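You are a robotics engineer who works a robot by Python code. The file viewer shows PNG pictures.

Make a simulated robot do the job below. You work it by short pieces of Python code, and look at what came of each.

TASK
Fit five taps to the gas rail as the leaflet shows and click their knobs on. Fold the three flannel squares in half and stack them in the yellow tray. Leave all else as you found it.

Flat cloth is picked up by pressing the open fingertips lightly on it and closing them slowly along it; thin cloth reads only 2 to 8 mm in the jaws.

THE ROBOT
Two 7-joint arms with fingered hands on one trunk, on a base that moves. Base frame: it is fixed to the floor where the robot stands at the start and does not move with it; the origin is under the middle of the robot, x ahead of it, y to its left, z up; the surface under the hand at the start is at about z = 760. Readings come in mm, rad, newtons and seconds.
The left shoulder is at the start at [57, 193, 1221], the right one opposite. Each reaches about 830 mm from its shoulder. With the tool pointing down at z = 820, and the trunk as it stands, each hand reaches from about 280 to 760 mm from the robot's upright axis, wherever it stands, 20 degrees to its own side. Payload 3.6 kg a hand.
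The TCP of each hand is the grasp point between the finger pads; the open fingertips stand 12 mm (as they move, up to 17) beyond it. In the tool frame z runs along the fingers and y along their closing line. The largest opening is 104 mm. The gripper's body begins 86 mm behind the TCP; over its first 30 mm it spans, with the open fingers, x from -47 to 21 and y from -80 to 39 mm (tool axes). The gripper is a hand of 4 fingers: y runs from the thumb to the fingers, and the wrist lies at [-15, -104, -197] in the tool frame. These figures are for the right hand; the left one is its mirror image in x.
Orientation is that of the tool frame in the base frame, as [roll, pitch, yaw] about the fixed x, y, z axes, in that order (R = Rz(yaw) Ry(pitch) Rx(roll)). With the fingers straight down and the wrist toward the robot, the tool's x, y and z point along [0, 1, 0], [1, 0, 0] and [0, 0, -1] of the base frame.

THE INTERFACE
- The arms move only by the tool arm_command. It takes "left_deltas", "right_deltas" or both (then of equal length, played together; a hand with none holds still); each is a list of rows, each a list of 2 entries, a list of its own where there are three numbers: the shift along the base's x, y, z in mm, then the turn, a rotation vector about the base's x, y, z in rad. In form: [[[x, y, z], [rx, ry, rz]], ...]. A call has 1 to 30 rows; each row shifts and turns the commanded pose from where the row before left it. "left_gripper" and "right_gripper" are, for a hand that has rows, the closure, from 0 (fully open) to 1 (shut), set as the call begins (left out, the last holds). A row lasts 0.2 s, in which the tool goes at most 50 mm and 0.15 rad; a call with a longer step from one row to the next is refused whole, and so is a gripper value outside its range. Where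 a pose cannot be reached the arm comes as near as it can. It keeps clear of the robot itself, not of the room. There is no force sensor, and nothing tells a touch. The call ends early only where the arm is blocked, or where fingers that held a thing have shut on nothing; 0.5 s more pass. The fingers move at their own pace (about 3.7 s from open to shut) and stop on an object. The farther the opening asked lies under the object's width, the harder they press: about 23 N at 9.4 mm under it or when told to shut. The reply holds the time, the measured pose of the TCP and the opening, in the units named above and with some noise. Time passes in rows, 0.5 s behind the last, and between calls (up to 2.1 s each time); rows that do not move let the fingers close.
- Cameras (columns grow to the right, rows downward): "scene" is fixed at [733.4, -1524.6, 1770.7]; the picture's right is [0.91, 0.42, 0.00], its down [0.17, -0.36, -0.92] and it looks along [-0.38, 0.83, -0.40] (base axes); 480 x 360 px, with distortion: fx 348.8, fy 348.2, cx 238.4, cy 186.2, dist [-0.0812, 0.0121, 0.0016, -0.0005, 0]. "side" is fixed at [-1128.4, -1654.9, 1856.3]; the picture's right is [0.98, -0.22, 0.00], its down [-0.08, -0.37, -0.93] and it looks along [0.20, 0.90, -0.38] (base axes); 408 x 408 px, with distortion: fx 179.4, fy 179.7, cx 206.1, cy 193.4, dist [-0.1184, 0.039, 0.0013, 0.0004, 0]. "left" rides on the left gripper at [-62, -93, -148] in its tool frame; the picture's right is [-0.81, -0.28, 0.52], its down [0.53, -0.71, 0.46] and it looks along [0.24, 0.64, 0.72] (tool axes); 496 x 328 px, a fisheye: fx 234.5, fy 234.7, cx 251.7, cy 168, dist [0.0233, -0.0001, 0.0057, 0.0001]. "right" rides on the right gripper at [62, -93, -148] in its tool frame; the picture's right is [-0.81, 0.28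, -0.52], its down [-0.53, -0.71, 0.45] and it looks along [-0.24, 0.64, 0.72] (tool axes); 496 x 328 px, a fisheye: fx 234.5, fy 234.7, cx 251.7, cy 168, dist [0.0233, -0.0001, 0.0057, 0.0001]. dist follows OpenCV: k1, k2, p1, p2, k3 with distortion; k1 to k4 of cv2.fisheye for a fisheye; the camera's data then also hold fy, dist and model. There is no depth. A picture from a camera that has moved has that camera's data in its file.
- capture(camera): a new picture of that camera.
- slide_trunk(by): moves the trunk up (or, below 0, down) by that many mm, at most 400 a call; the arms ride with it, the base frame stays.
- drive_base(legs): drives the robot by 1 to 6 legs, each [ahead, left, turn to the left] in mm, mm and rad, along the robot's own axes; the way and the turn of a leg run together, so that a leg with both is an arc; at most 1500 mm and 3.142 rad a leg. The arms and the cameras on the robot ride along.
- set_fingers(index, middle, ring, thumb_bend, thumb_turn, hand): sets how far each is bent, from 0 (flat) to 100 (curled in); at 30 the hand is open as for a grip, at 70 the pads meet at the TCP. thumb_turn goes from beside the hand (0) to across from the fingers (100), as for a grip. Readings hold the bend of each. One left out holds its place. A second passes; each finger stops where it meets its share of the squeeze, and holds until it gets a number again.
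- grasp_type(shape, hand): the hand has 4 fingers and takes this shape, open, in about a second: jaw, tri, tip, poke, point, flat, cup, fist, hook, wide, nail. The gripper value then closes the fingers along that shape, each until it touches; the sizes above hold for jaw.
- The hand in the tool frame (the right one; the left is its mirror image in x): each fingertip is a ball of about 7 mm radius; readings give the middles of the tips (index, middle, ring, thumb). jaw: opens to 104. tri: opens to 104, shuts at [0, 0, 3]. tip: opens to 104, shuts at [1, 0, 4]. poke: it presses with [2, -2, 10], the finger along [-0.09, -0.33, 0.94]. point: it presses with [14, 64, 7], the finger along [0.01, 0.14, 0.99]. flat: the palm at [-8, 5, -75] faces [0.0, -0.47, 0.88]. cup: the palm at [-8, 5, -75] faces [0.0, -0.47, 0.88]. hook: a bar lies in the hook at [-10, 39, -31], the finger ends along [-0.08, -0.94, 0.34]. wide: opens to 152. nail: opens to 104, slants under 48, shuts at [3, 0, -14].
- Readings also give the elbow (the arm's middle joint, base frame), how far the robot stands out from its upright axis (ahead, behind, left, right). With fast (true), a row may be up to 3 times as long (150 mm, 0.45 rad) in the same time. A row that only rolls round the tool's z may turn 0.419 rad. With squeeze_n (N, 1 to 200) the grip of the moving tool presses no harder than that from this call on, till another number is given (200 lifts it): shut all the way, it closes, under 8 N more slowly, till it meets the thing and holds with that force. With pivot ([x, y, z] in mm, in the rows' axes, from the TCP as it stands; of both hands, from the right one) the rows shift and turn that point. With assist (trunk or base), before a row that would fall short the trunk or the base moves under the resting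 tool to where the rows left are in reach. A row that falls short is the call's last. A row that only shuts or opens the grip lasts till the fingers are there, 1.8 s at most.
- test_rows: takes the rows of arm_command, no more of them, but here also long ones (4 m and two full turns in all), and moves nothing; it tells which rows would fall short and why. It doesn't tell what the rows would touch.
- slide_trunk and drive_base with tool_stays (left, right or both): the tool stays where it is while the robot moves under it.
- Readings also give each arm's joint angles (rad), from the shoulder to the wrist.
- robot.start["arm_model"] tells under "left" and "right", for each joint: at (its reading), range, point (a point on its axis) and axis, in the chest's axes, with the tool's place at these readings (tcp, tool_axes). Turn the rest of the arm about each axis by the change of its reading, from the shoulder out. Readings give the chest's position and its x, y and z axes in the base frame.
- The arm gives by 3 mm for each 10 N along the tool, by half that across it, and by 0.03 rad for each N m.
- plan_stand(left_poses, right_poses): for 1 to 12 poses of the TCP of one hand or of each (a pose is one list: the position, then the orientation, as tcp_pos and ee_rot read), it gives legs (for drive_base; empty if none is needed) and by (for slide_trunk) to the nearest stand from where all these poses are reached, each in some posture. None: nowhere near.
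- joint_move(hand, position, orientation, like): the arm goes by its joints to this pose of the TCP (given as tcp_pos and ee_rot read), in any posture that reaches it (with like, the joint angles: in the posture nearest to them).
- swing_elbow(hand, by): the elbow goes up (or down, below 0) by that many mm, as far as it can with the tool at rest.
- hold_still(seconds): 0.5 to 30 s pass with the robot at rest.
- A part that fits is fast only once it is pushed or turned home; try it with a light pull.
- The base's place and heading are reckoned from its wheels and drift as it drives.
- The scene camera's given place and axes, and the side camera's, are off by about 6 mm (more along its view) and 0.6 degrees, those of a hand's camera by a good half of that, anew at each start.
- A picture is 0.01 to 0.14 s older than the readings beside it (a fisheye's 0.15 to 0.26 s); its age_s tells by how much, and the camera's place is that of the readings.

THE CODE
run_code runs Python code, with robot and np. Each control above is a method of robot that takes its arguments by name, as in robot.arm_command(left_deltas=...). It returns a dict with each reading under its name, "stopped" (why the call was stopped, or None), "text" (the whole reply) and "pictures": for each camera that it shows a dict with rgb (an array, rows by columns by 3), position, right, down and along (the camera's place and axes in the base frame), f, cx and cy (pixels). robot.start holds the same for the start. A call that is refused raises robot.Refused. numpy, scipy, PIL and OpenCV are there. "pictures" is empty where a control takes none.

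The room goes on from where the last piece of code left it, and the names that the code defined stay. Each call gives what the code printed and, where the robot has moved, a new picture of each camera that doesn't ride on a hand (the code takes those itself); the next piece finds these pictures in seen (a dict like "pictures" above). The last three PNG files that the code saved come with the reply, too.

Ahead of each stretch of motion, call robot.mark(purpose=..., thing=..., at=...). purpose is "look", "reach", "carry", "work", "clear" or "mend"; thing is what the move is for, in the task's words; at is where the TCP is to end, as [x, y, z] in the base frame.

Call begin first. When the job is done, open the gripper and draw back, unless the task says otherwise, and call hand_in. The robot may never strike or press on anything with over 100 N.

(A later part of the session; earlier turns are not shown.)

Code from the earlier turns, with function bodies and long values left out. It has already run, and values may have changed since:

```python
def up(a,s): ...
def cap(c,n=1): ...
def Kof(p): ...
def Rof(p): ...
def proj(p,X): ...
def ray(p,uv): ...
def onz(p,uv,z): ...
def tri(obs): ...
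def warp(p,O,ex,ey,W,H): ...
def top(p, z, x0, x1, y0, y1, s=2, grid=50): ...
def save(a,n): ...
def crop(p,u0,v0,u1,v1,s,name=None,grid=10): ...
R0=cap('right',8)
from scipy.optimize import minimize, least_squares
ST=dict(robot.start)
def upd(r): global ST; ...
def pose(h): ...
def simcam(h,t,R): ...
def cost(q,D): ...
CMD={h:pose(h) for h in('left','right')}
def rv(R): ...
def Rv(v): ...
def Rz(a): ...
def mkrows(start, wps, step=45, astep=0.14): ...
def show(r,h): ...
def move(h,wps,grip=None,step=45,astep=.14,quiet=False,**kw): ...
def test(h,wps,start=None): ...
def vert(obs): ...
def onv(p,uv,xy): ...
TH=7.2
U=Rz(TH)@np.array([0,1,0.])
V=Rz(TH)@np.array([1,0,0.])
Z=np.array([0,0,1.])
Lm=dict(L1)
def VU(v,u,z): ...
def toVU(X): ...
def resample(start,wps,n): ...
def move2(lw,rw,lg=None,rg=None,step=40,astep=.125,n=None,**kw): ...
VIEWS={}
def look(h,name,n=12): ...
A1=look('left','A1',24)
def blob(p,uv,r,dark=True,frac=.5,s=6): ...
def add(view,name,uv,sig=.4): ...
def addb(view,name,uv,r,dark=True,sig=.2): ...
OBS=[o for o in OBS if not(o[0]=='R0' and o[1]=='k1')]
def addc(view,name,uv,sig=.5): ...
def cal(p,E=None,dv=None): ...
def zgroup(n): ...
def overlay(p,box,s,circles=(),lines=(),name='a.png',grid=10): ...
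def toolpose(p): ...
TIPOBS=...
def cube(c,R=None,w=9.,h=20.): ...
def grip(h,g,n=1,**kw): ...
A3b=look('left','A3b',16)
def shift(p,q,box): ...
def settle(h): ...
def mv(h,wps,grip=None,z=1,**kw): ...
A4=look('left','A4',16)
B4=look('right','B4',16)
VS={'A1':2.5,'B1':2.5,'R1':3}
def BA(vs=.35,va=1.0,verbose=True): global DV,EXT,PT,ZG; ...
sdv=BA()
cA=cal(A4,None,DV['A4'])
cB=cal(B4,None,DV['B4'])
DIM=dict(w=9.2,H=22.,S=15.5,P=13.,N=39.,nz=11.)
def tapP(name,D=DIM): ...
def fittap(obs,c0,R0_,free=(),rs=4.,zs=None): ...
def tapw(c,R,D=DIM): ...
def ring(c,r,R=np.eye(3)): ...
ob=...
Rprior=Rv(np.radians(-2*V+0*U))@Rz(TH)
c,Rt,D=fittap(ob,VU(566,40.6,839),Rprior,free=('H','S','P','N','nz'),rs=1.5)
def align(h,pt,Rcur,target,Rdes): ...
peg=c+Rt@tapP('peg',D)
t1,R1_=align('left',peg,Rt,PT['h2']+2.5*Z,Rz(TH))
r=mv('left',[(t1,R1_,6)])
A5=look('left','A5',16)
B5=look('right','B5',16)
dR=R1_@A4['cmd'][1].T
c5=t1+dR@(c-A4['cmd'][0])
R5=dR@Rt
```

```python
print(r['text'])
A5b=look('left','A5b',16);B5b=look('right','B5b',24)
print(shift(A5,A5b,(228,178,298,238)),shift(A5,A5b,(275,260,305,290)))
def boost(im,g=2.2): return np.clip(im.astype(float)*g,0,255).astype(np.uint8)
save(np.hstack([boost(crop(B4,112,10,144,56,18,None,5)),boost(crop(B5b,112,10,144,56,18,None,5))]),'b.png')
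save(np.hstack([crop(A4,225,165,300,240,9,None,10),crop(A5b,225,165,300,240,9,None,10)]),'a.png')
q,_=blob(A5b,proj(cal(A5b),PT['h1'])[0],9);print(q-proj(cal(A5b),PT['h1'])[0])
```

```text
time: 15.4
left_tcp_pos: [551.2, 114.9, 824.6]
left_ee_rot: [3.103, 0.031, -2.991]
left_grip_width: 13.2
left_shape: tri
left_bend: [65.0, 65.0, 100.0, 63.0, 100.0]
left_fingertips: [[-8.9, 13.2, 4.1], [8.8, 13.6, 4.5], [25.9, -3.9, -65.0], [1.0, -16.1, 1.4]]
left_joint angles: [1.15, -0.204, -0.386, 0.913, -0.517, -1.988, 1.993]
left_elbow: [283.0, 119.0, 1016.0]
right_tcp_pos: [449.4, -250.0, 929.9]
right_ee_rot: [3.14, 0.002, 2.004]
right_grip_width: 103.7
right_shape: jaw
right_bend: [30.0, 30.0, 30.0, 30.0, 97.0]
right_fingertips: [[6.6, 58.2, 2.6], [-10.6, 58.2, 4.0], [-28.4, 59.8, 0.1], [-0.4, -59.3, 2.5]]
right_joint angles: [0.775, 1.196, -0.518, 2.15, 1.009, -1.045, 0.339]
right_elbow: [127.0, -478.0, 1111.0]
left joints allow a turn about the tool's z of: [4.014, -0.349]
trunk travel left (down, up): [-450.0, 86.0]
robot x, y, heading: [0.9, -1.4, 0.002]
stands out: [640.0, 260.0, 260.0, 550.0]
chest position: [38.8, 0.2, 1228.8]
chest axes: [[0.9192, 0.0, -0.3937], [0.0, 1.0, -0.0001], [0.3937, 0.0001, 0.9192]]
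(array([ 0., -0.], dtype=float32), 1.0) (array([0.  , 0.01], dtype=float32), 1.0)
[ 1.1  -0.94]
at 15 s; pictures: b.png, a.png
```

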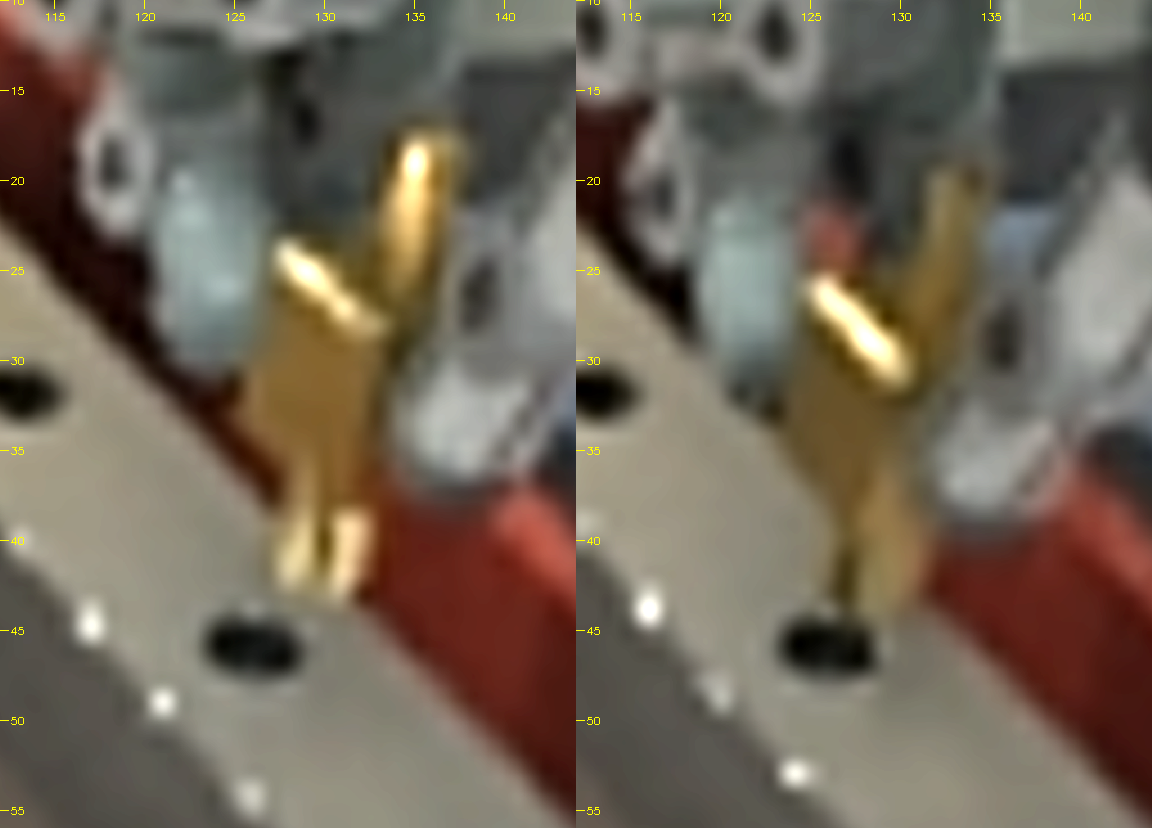

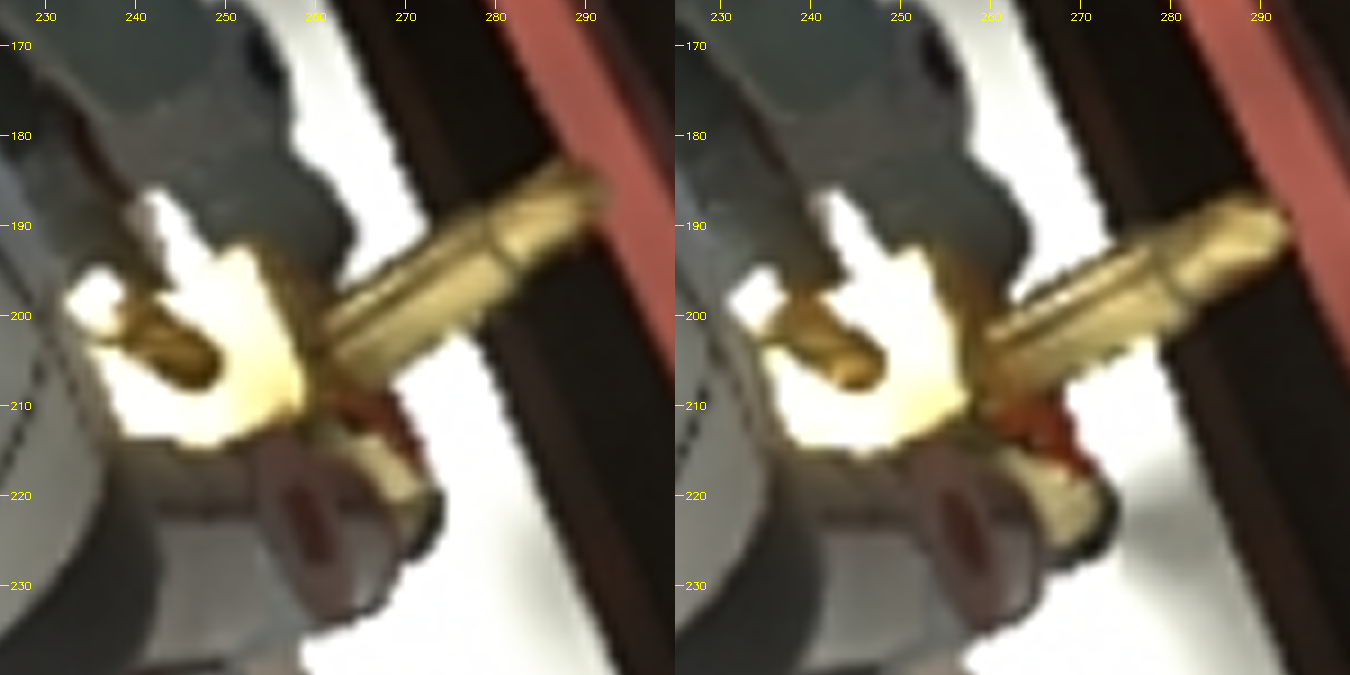

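```python
print(len(mkrows(A4['cmd'],[(t1,R1_,6),(t1,None)])[0]))
def wait(s=.5):
    r=upd(robot.hold_still(seconds=s));return r
r=wait();print(ST['time'],ST['left_fingertips'])
A6=look('left','A6',16);B6=look('right','B6',24)
q,_=blob(A6,proj(cal(A6),PT['h1'])[0],9);print(q-proj(cal(A6),PT['h1'])[0],toVU(toolpose(A6)[0]-t1))
save(boost(overlay(B6,(112,10,144,56),20,lines=[ring(PT['h2'],5.2)],name=None,grid=5)),'b.png')
overlay(A6,(228,178,298,238),16,lines=[ring(PT['h2'],5.2)],name='a.png',grid=5)
```

```text
3
15.9 [[-8.9, 13.2, 4.1], [8.8, 13.6, 4.5], [25.9, -3.9, -65.0], [1.0, -16.1, 1.4]]
[-0.04 -0.22] [ 0.24 -1.36 -0.59]
at 16 s; pictures: scene, side, b.png, a.png
```

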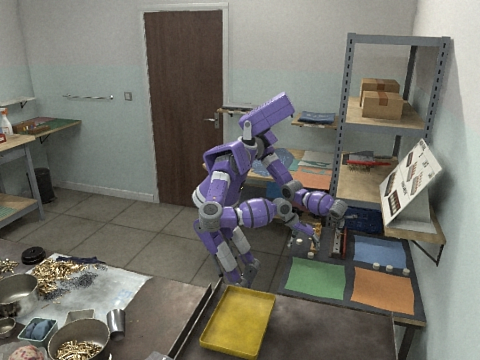

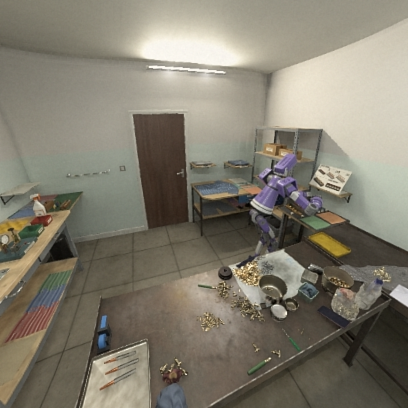

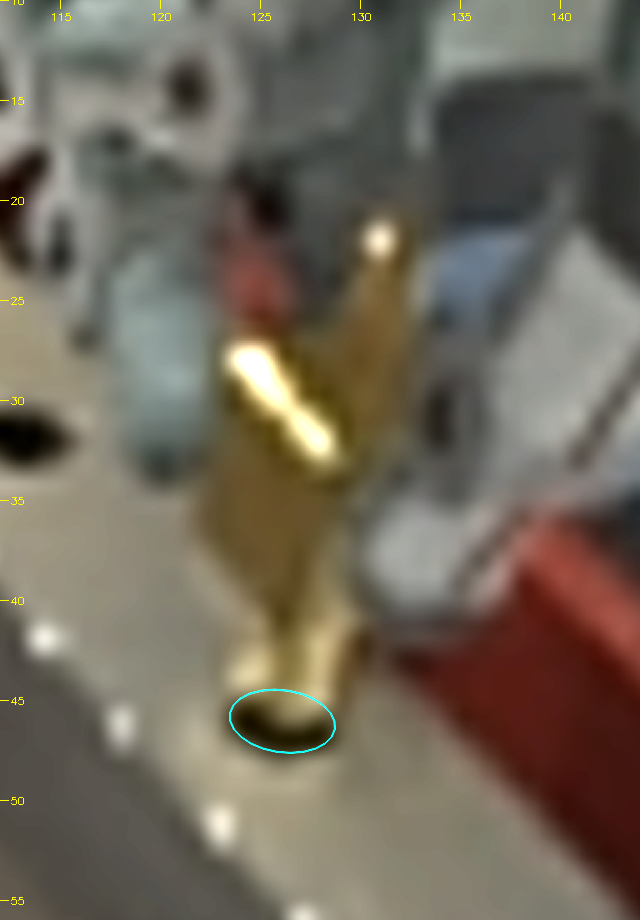

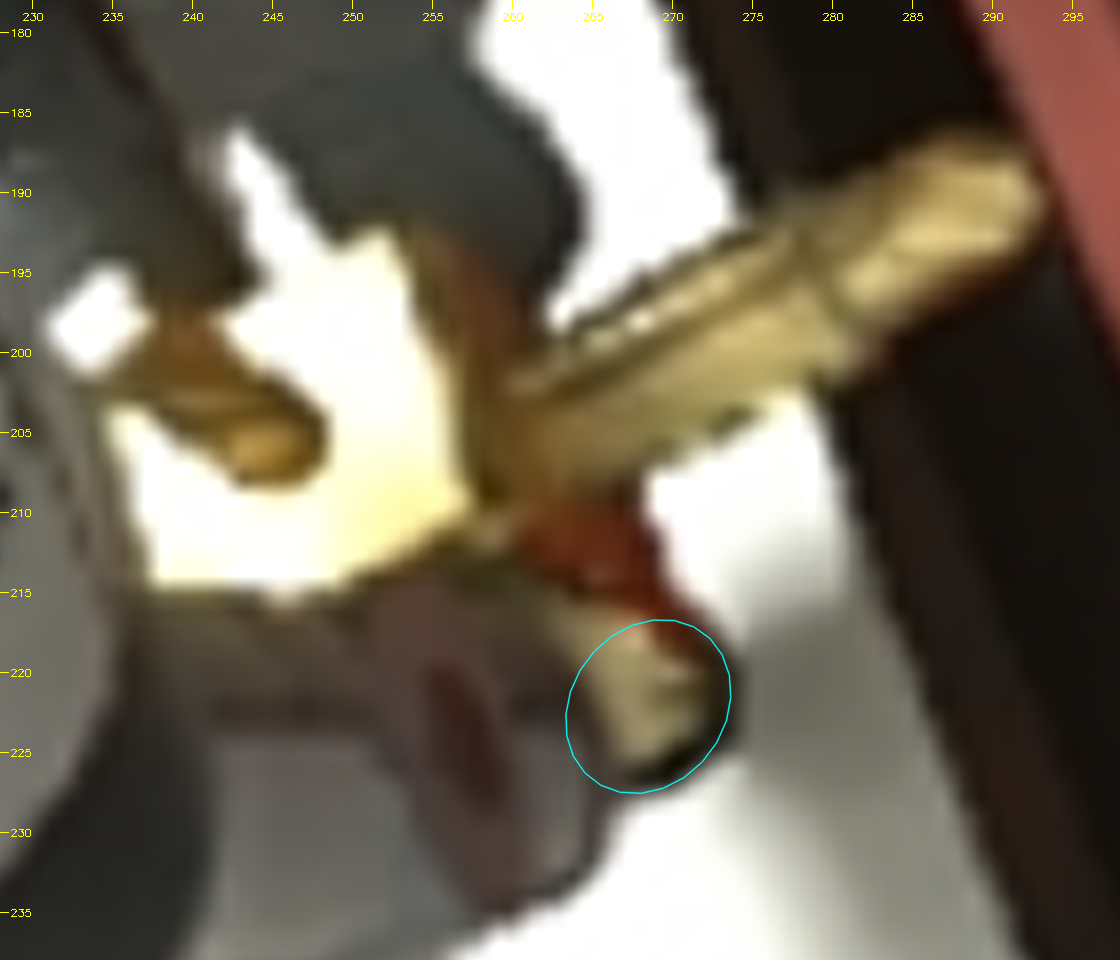

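```python
cA=cal(A6);cB=cal(B6)
ob=[(cA,'st',(234.2,198)),(cA,'sb',(245,205.4)),(cA,'pp',(252.3,192)),(cA,'pm',(257.6,211)),(cA,'noz',(290.5,190.3)),
    (cB,'st',(131.3,21.8)),(cB,'mp',(123.7,27.3)),(cB,'mm',(128.8,32.8)),(cB,'peg',(126.3,44.8))]
DIM.update(S=14.6,P=14.5,nz=5.6)
c,Rt,D=fittap(ob,VU(562,42.7,831),Rz(TH),rs=2.5)
yaw=np.degrees(rv(Rt@Rz(-TH)))[2];print(yaw)
peg=c+Rt@tapP('peg')
robot.mark(purpose='work',thing='tap 1',at=list(CMD['left'][0]-17*Z))
t1,R1_=align('left',peg,Rt,peg-6*Z,Rz(-yaw)@Rt)
r=move('left',[(t1,R1_,3),(t1-11*Z,None,4)]);wait()
A7=look('left','A7',16);B7=look('right','B7',24);print(toVU(toolpose(A7)[0]-CMD['left'][0]),ST['left_fingertips'])
hs=PT['h2']+22*Z
save(boost(overlay(B7,(108,15,148,60),20,lines=tapw(hs,Rz(TH)),name=None,grid=5)),'b.png')
overlay(A7,(228,178,298,238),16,lines=tapw(hs,Rz(TH)),name='a.png',grid=5)
```

```text
res [ 0.5  0.1  0.   0.7  0.7  0.  -0.4  0.4 -0.4 -0.8  0.6  0.  -0.1 -0.4 -0.9 -0.9 -0.1  0.2]
top [561.38  42.64 831.84] rot(vuz) [-1.13  0.67 -3.98] {} peg [560.93  41.93 795.35] sd [0.23 0.37 0.46 1.1  0.98 0.93]
-3.9769774553942145
left t=17.6 stopped: None tcp [550.8 115.1 807.9] err [-0.29  0.19  0.07] rot err [-0.05 -0.18  0.03] grip 13.2
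[ 0.02 -1.19 -0.6 ] [[-8.9, 13.2, 4.1], [8.8, 13.6, 4.5], [25.9, -3.9, -65.0], [0.8, -15.8, 1.8]]
at 18 s; pictures: scene, side, b.png, a.png
```

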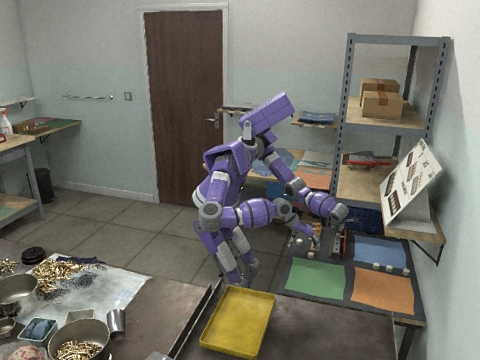

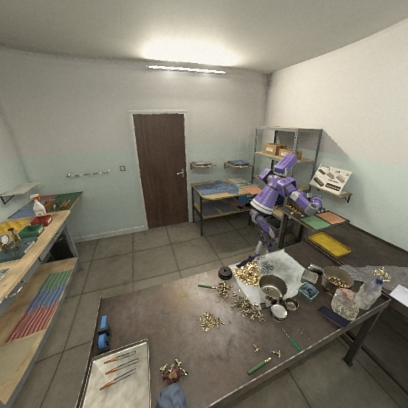

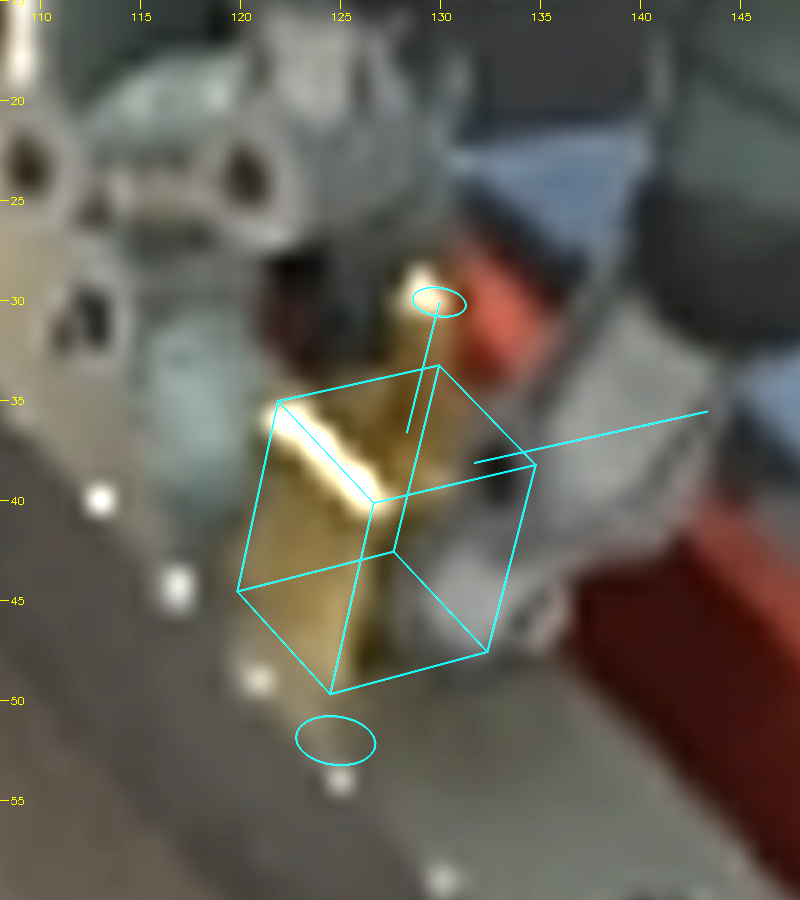

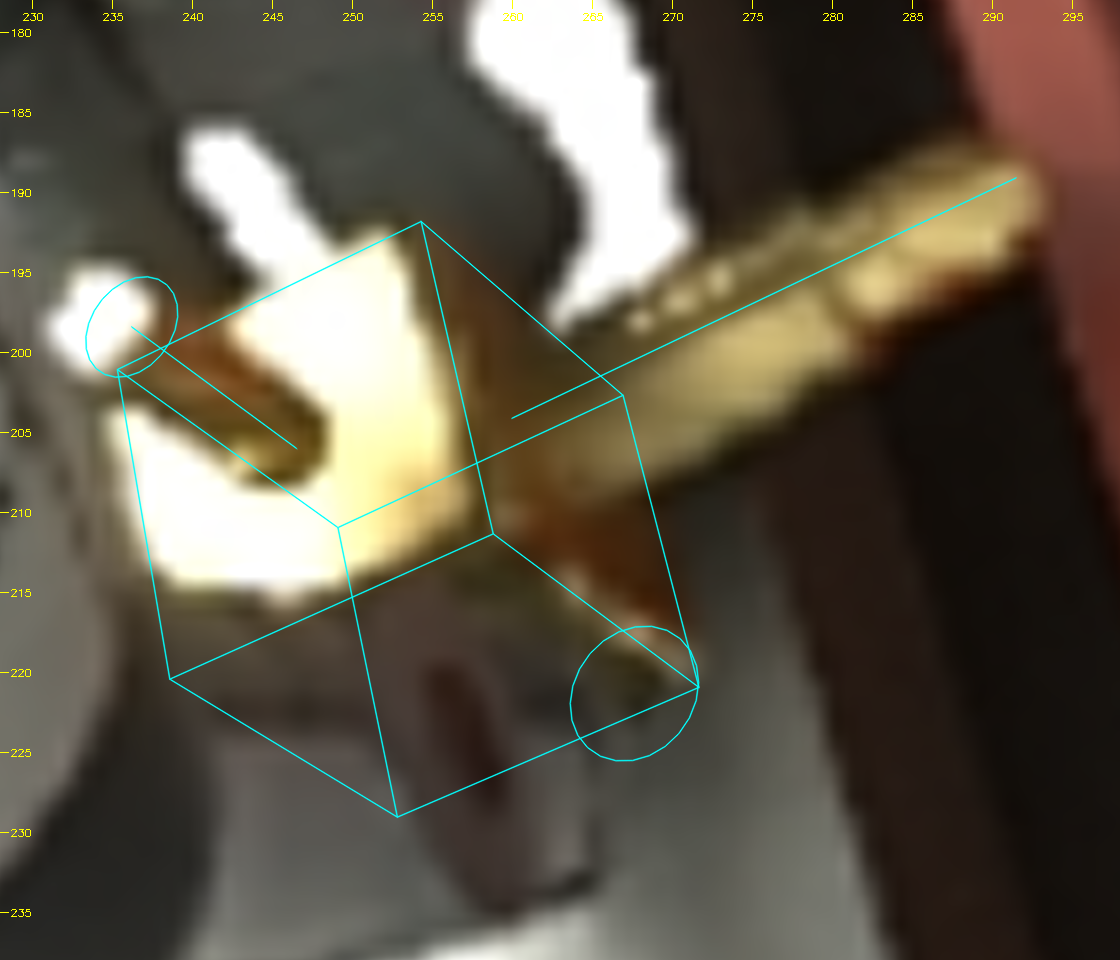

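```python
t0_=CMD['left'][0].copy()
r=move('left',[(t0_-7*Z,None,2.5)]);wait()
A8=look('left','A8',12);B8=look('right','B8',16);print(toVU(toolpose(A8)[0]-t0_),ST['left_fingertips'])
save(boost(overlay(B8,(108,15,148,60),20,lines=tapw(hs,Rz(TH)),name=None,grid=5)),'b.png')
overlay(A8,(228,178,298,238),16,lines=tapw(hs,Rz(TH)),name='a.png',grid=5)
def holechk(p,k):
    e=proj(cal(p),PT['h%d'%k])[0];q,_=blob(p,e,9);return q-e
print(holechk(A7,1),holechk(A8,1))
```

```text
left t=18.9 stopped: None tcp [551.4 115.  806.8] err [0.31 0.09 5.97] rot err [ 0.11 -0.38  0.03] grip 13.2
[ 0.62 -1.39 -1.87] [[-8.9, 13.2, 4.1], [8.8, 13.6, 4.5], [25.9, -3.9, -65.0], [0.4, -14.7, 1.9]]
[-0.17 -0.2 ] [ 0.03 -0.19]
at 19 s; pictures: scene, side, b.png, a.png
```

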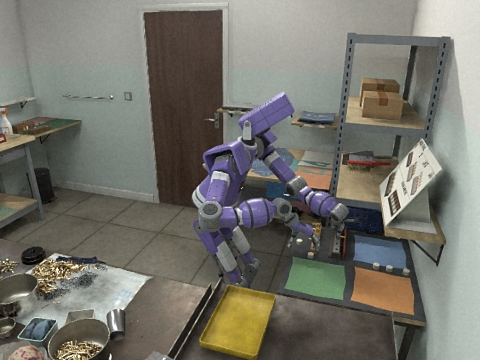

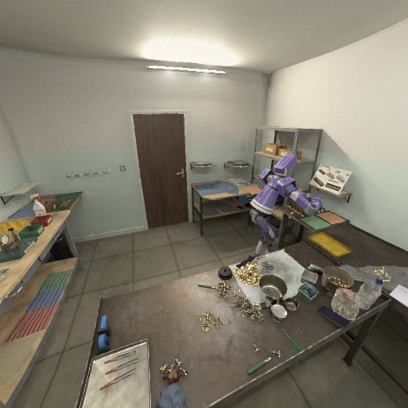

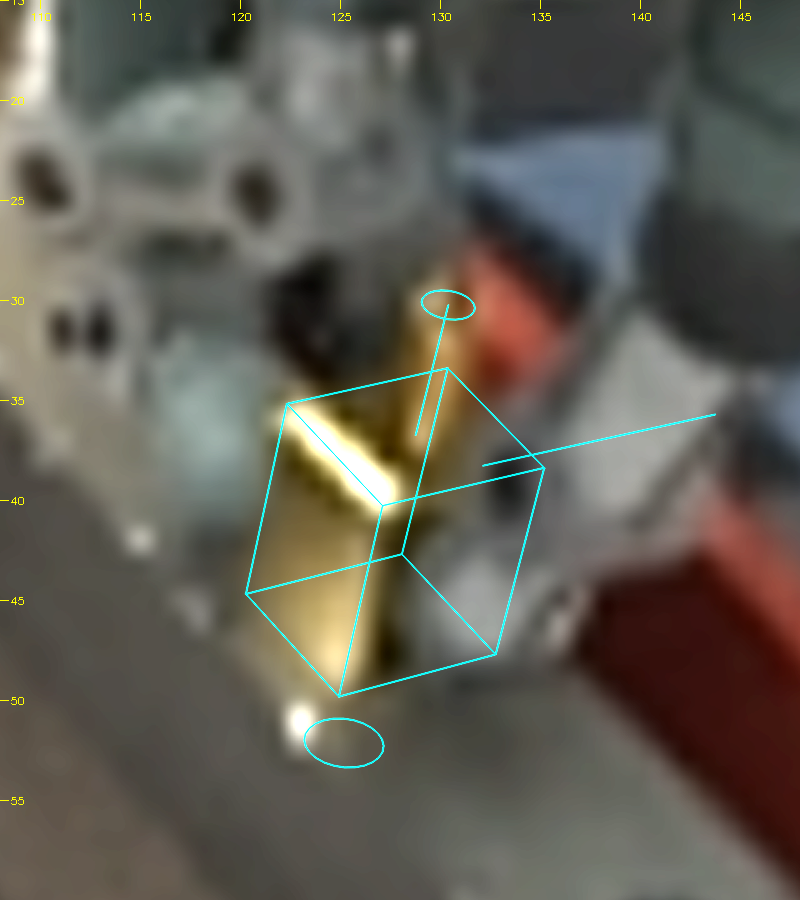

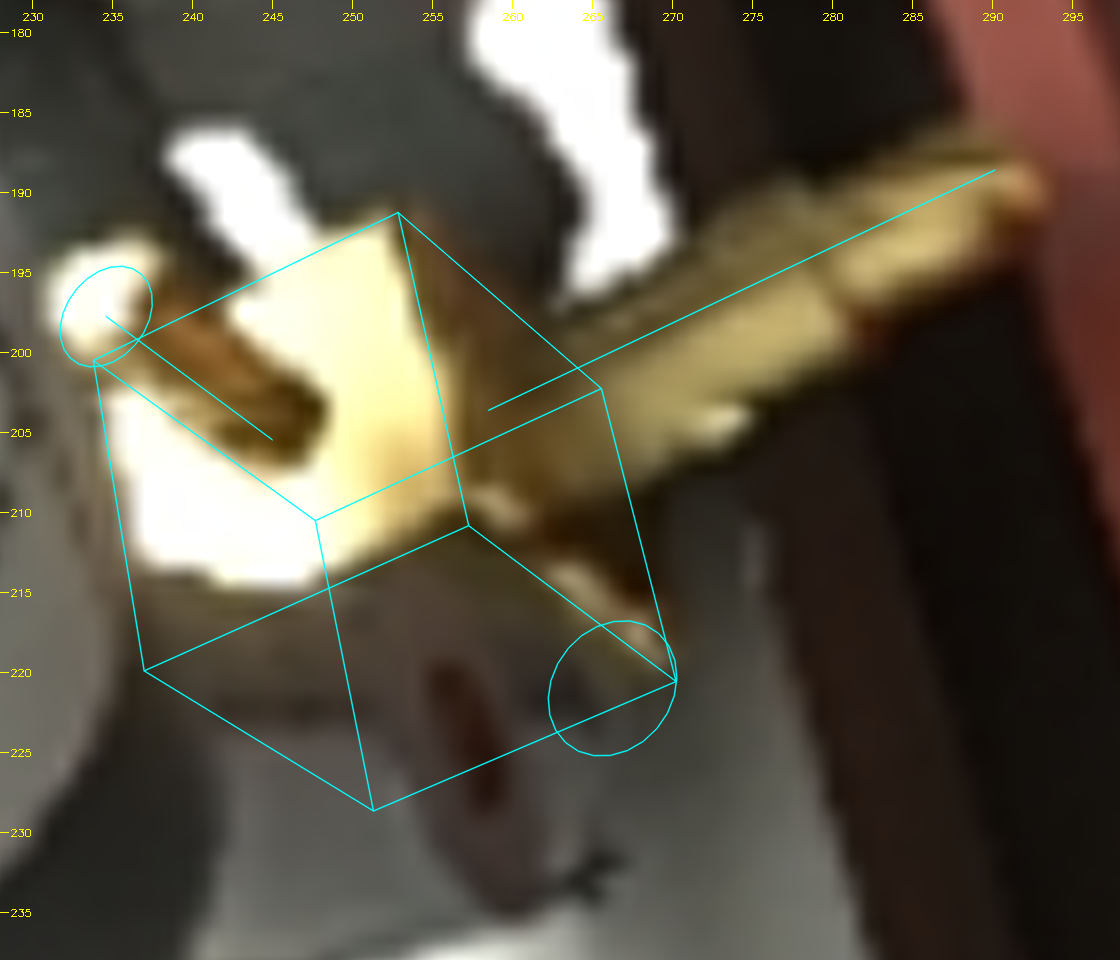

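```python
r=move('left',[(t0_+2.5*Z,None,5)]);wait()
A9=look('left','A9',12);B9=look('right','B9',16);print(toVU(toolpose(A9)[0]-t0_),ST['left_fingertips'])
save(boost(overlay(B9,(108,15,148,60),20,lines=tapw(hs,Rz(TH)),name=None,grid=5)),'b.png')
overlay(A9,(228,178,298,238),16,lines=tapw(hs,Rz(TH)),name='a.png',grid=5)
```

```text
left t=20.1 stopped: None tcp [551.1 115.1 810.2] err [ 0.01  0.19 -0.13] rot err [ 0.06 -0.16 -0.08] grip 13.2
[ 0.39 -1.23  1.72] [[-8.9, 13.2, 4.1], [8.8, 13.6, 4.5], [25.9, -3.9, -65.0], [0.6, -16.0, 2.2]]
at 21 s; pictures: scene, side, b.png, a.png
```

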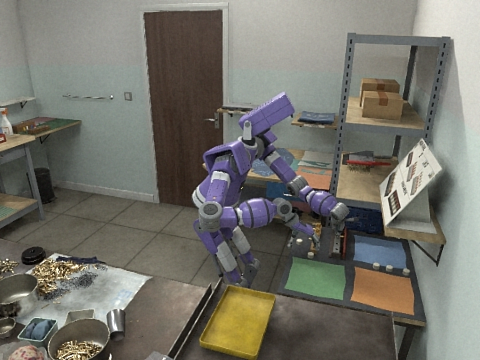

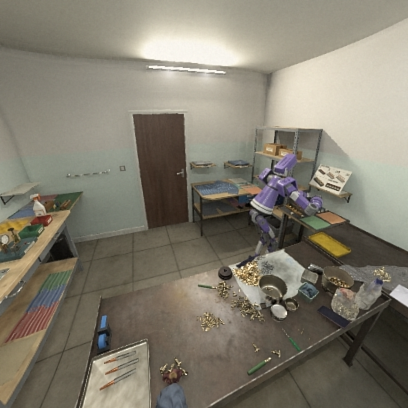

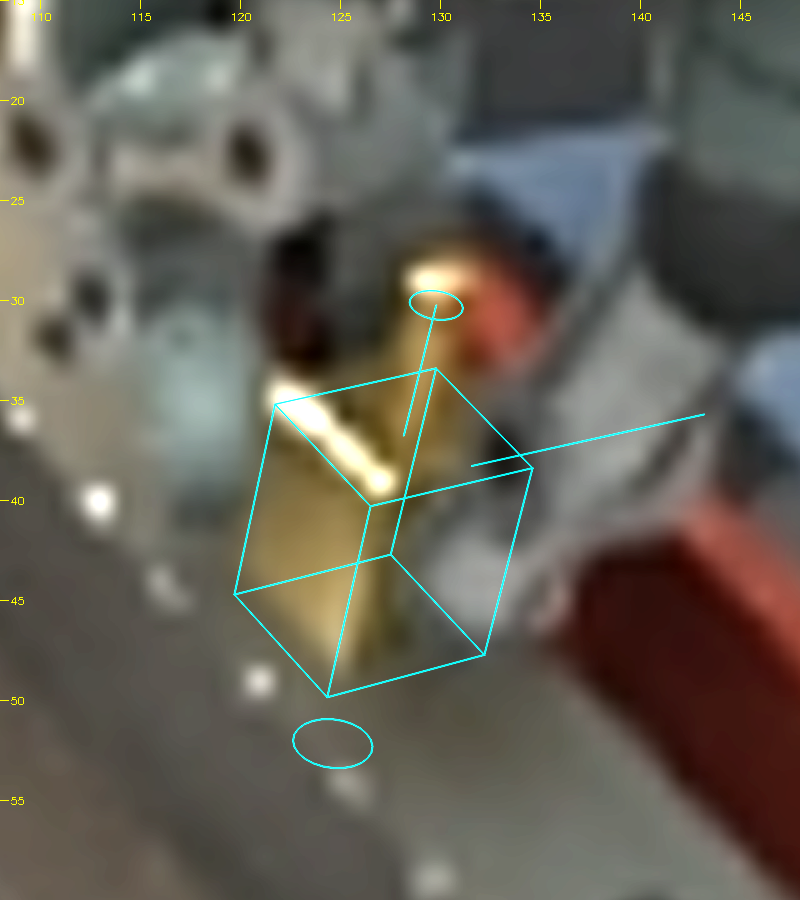

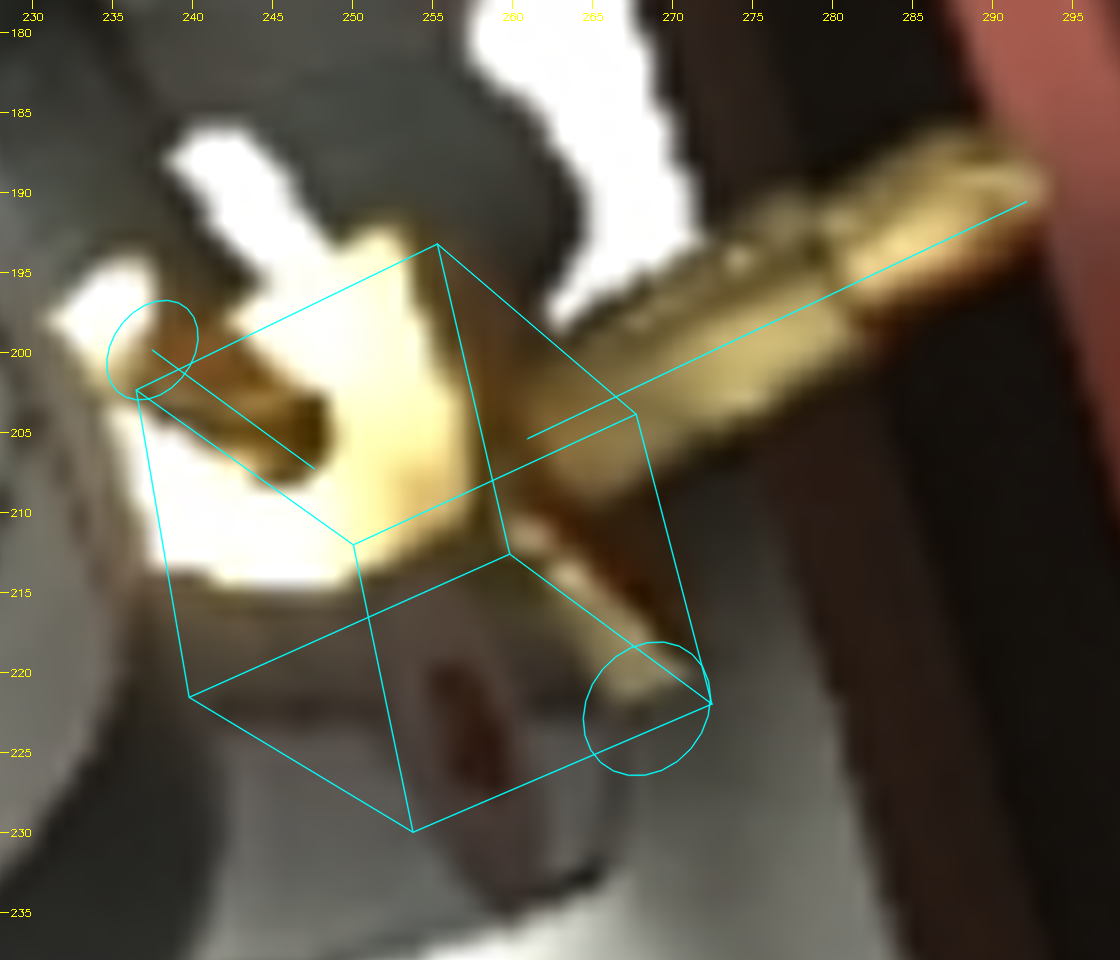

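```python
def camz(h):
    p=robot.capture(camera=h)['pictures'][h];p['h']=h;return toolpose(p)[0]
robot.mark(purpose='work',thing='tap 1',at=list(t0_-2*Z))
r=move('left',[(t0_+15*Z,None,7),(t0_+9*Z,None,3),(t0_,None,4.5),(t0_-4*Z,None,2)]);print(toVU(camz('left')-t0_))
r=move('left',[(t0_-8*Z,None,2)]);print(toVU(camz('left')-t0_))
r=move('left',[(t0_-12*Z,None,2)]);print(toVU(camz('left')-t0_))
A10=look('left','A10',12);B10=look('right','B10',16);print(ST['left_fingertips'])
save(boost(overlay(B10,(108,15,148,60),20,lines=tapw(hs,Rz(TH)),name=None,grid=5)),'b.png')
overlay(A10,(228,178,298,238),16,lines=tapw(hs,Rz(TH)),name='a.png',grid=5)
```

```text
left t=22.4 stopped: None tcp [551.3 115.  807.3] err [0.21 0.09 3.47] rot err [ 0.09 -0.27  0.03] grip 13.2
[ 0.37 -1.35 -1.23]
left t=23.0 stopped: None tcp [551.8 115.2 806.6] err [0.71 0.29 6.77] rot err [ 0.11 -0.38  0.03] grip 13.4
[ 0.88 -1.21 -2.08]
left t=23.8 stopped: None tcp [552.5 114.9 805.9] err [ 1.41 -0.01 10.07] rot err [ 0.15 -0.55 -0.08] grip 14.4
[ 1.65 -1.55 -2.71]
[[-7.5, 12.4, 4.1], [8.8, 13.6, 4.5], [25.9, -3.9, -65.0], [0.5, -15.3, 1.5]]
at 24 s; pictures: scene, side, b.png, a.png
```

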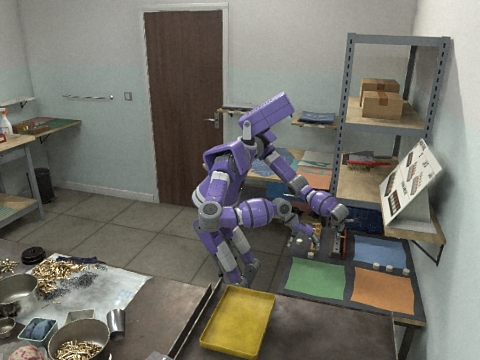

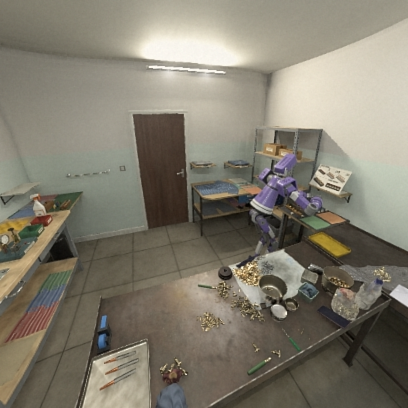

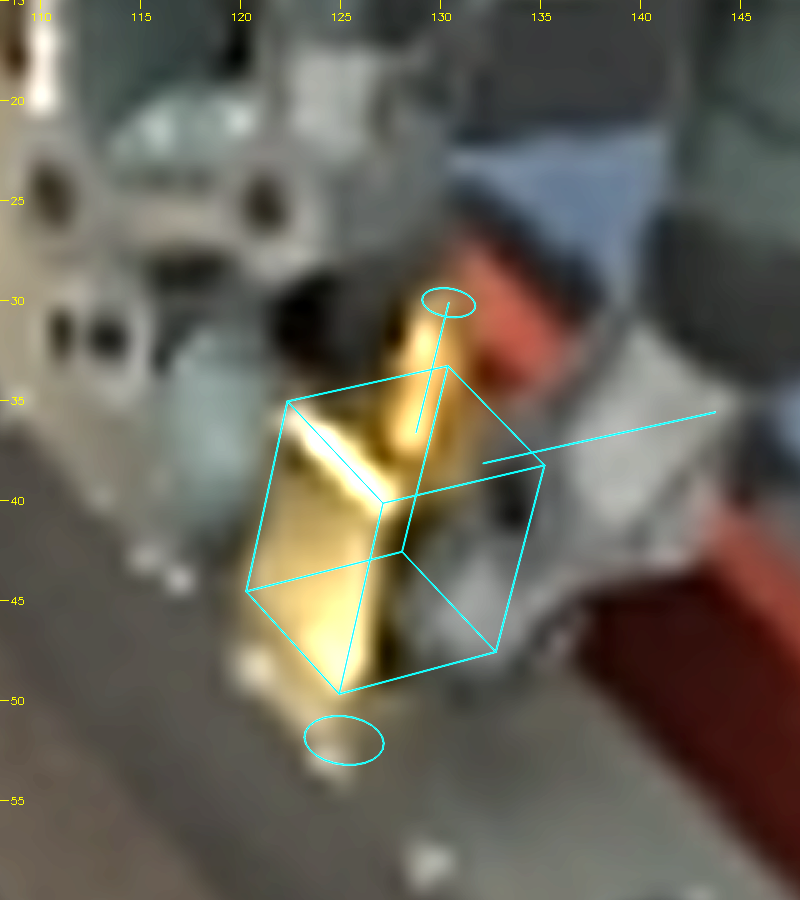

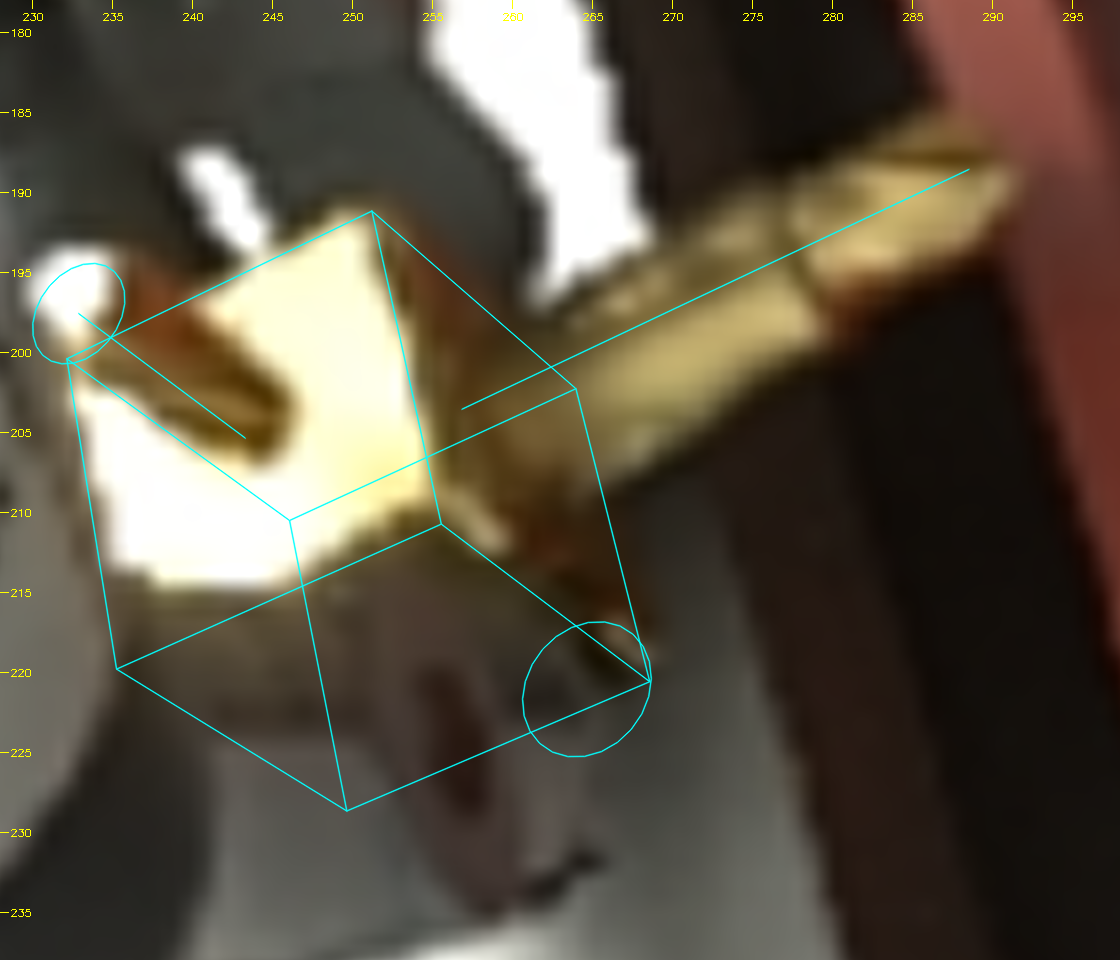

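```python
for dz in (0,1.5,3):
    r=move('left',[(t0_+dz*Z,None,4)],quiet=True);print(dz,ST['time'],toVU(camz('left')-t0_),toVU(pose('left')[0]-t0_),ST['left_fingertips'])
wait()
A11=look('left','A11',12);B11=look('right','B11',16);print(toVU(camz('left')-t0_))
save(boost(overlay(B11,(108,15,148,60),20,lines=tapw(hs,Rz(TH)),name=None,grid=5)),'b.png')
overlay(A11,(228,178,298,238),16,lines=tapw(hs,Rz(TH)),name='a.png',grid=5)
```

```text
0 24.8 [ 0.53 -1.16 -0.86] [ 0.35  0.25 -0.03] [[-7.6, 13.8, 3.6], [10.2, 14.4, 3.0], [25.9, -3.9, -65.0], [0.9, -15.3, 1.8]]
1.5 25.4 [ 0.7  -1.24  0.98] [0.54 0.22 1.77] [[-7.6, 13.8, 3.6], [10.2, 14.4, 3.0], [25.9, -3.9, -65.0], [0.9, -15.3, 1.8]]
3 26.0 [ 0.87 -1.14  1.98] [0.74 0.2  2.67] [[-6.8, 13.1, 4.3], [10.2, 14.4, 3.0], [25.9, -3.9, -65.0], [0.9, -15.3, 1.8]]
[ 0.85 -1.16  2.02]
at 26 s; pictures: scene, side, b.png, a.png
```

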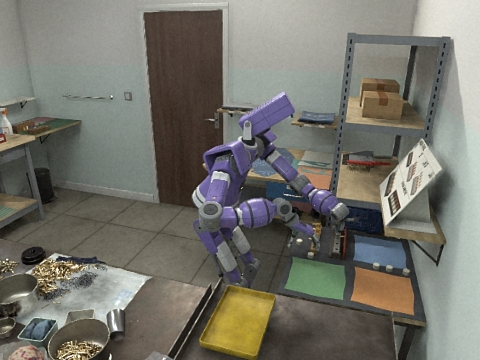

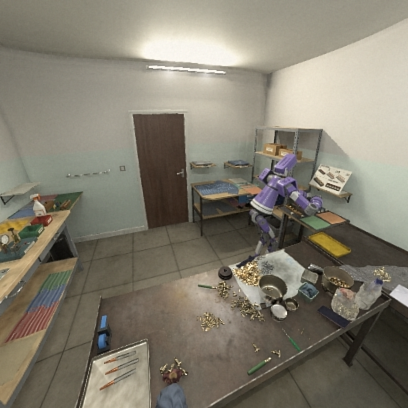

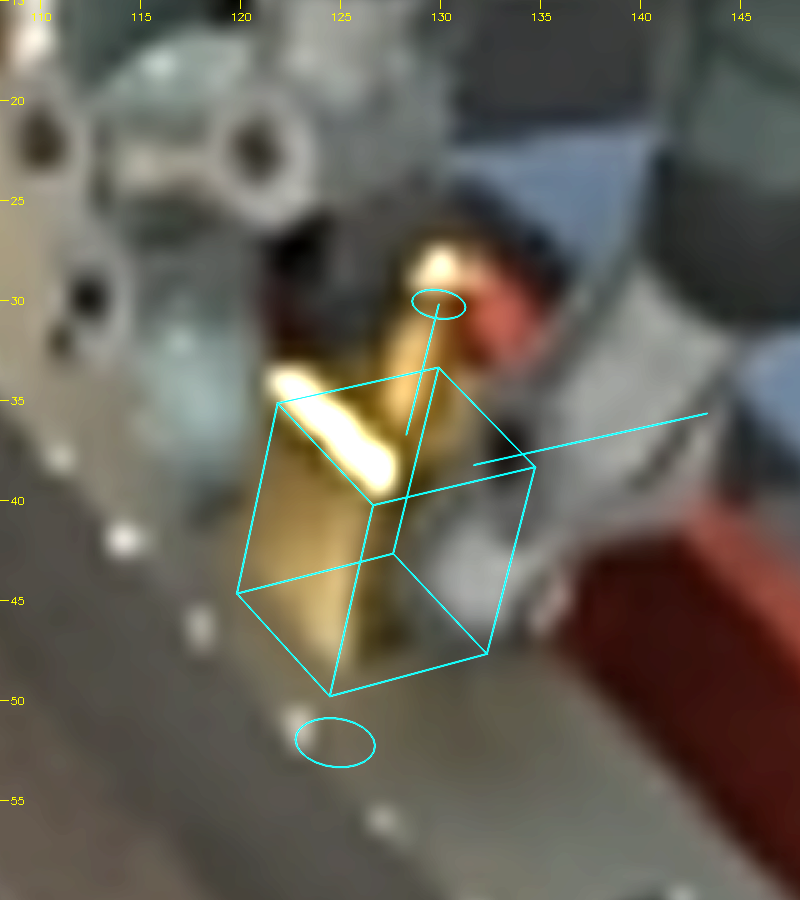

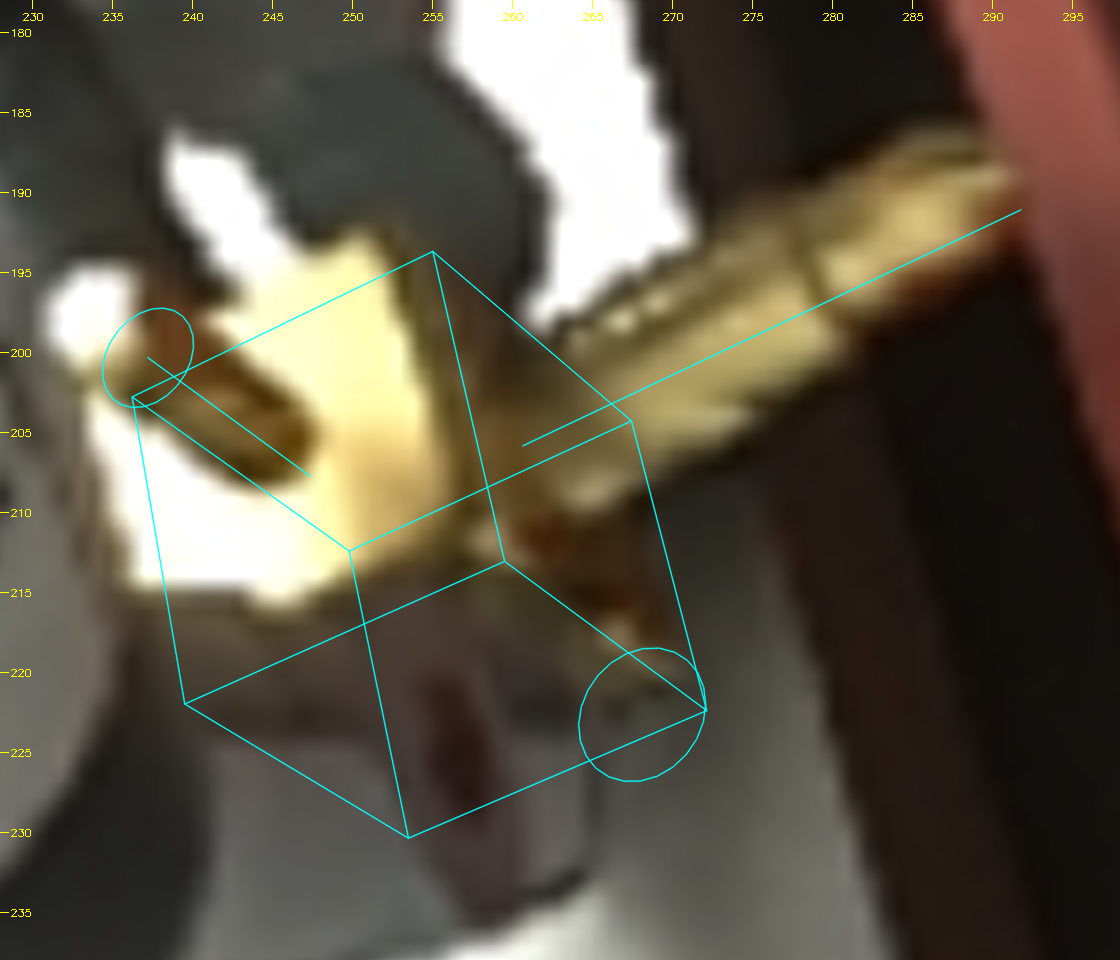

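```python
c4=cal(A4,None,DV['A4'])
for n,uv in [('t1a',(206,302)),('t1b',(209,317.5)),('t2a',(196.5,257.5)),('t2b',(199,270.5))]:
    zz=np.arange(775,790,.1);e=np.linalg.norm(proj(c4,[[*PT[n][:2],z] for z in zz])-uv,axis=1);print(n,PT[n][2]-zz[e.argmin()],e.min())
c1=cal(A1,None,DV['A1']);cb=cal(B4,None,DV['B4']);cl=cal(Lm,None,DV['Lm']);cr=cal(R0,None,DV['R0'])
X,e=tri([(c1,(178.5,258.2)),(cl,(341.5,61.5)),(cr,(161.3,126.5)),(cb,(182.5,82.7))]);print('red near-right top',toVU(X),e)
st=np.mean([p['rgb'].astype(float) for p in (A7,)],0)
e=proj(cal(A11),PT['h1'])[0]
A11b=look('left','A11b',30)
ims=[boost(crop(p,*(np.r_[proj(cal(p),PT['h1'])[0]-14,proj(cal(p),PT['h1'])[0]+14]).round(),18,None,0),g) for p,g in((A11b,1),(A11b,3),(A3b,3))]
save(np.hstack(ims),'a.png')
crop(A11b,0,0,495,327,2.5,'b.png',20)
save(np.hstack([crop(A4,165,290,220,327,14,None,5),crop(A3b,245,240,330,300,37*14/60,None,10)[:518]]),'c.png')
```

```text
t1a 19.97561572994539 0.2083356629608893
t1b 19.061302045924776 1.1413687141438353
t2a 18.84061325942878 0.4718245387803133
t2b 18.647013184025923 1.5926844939118419
red near-right top [596.83 -91.76 796.46] [array([-0.3,  0.4]), array([0.6, 0.2]), array([ 0.3, -0.3]), array([-0.3,  0. ])]
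at 26 s; pictures: a.png, b.png, c.png
```

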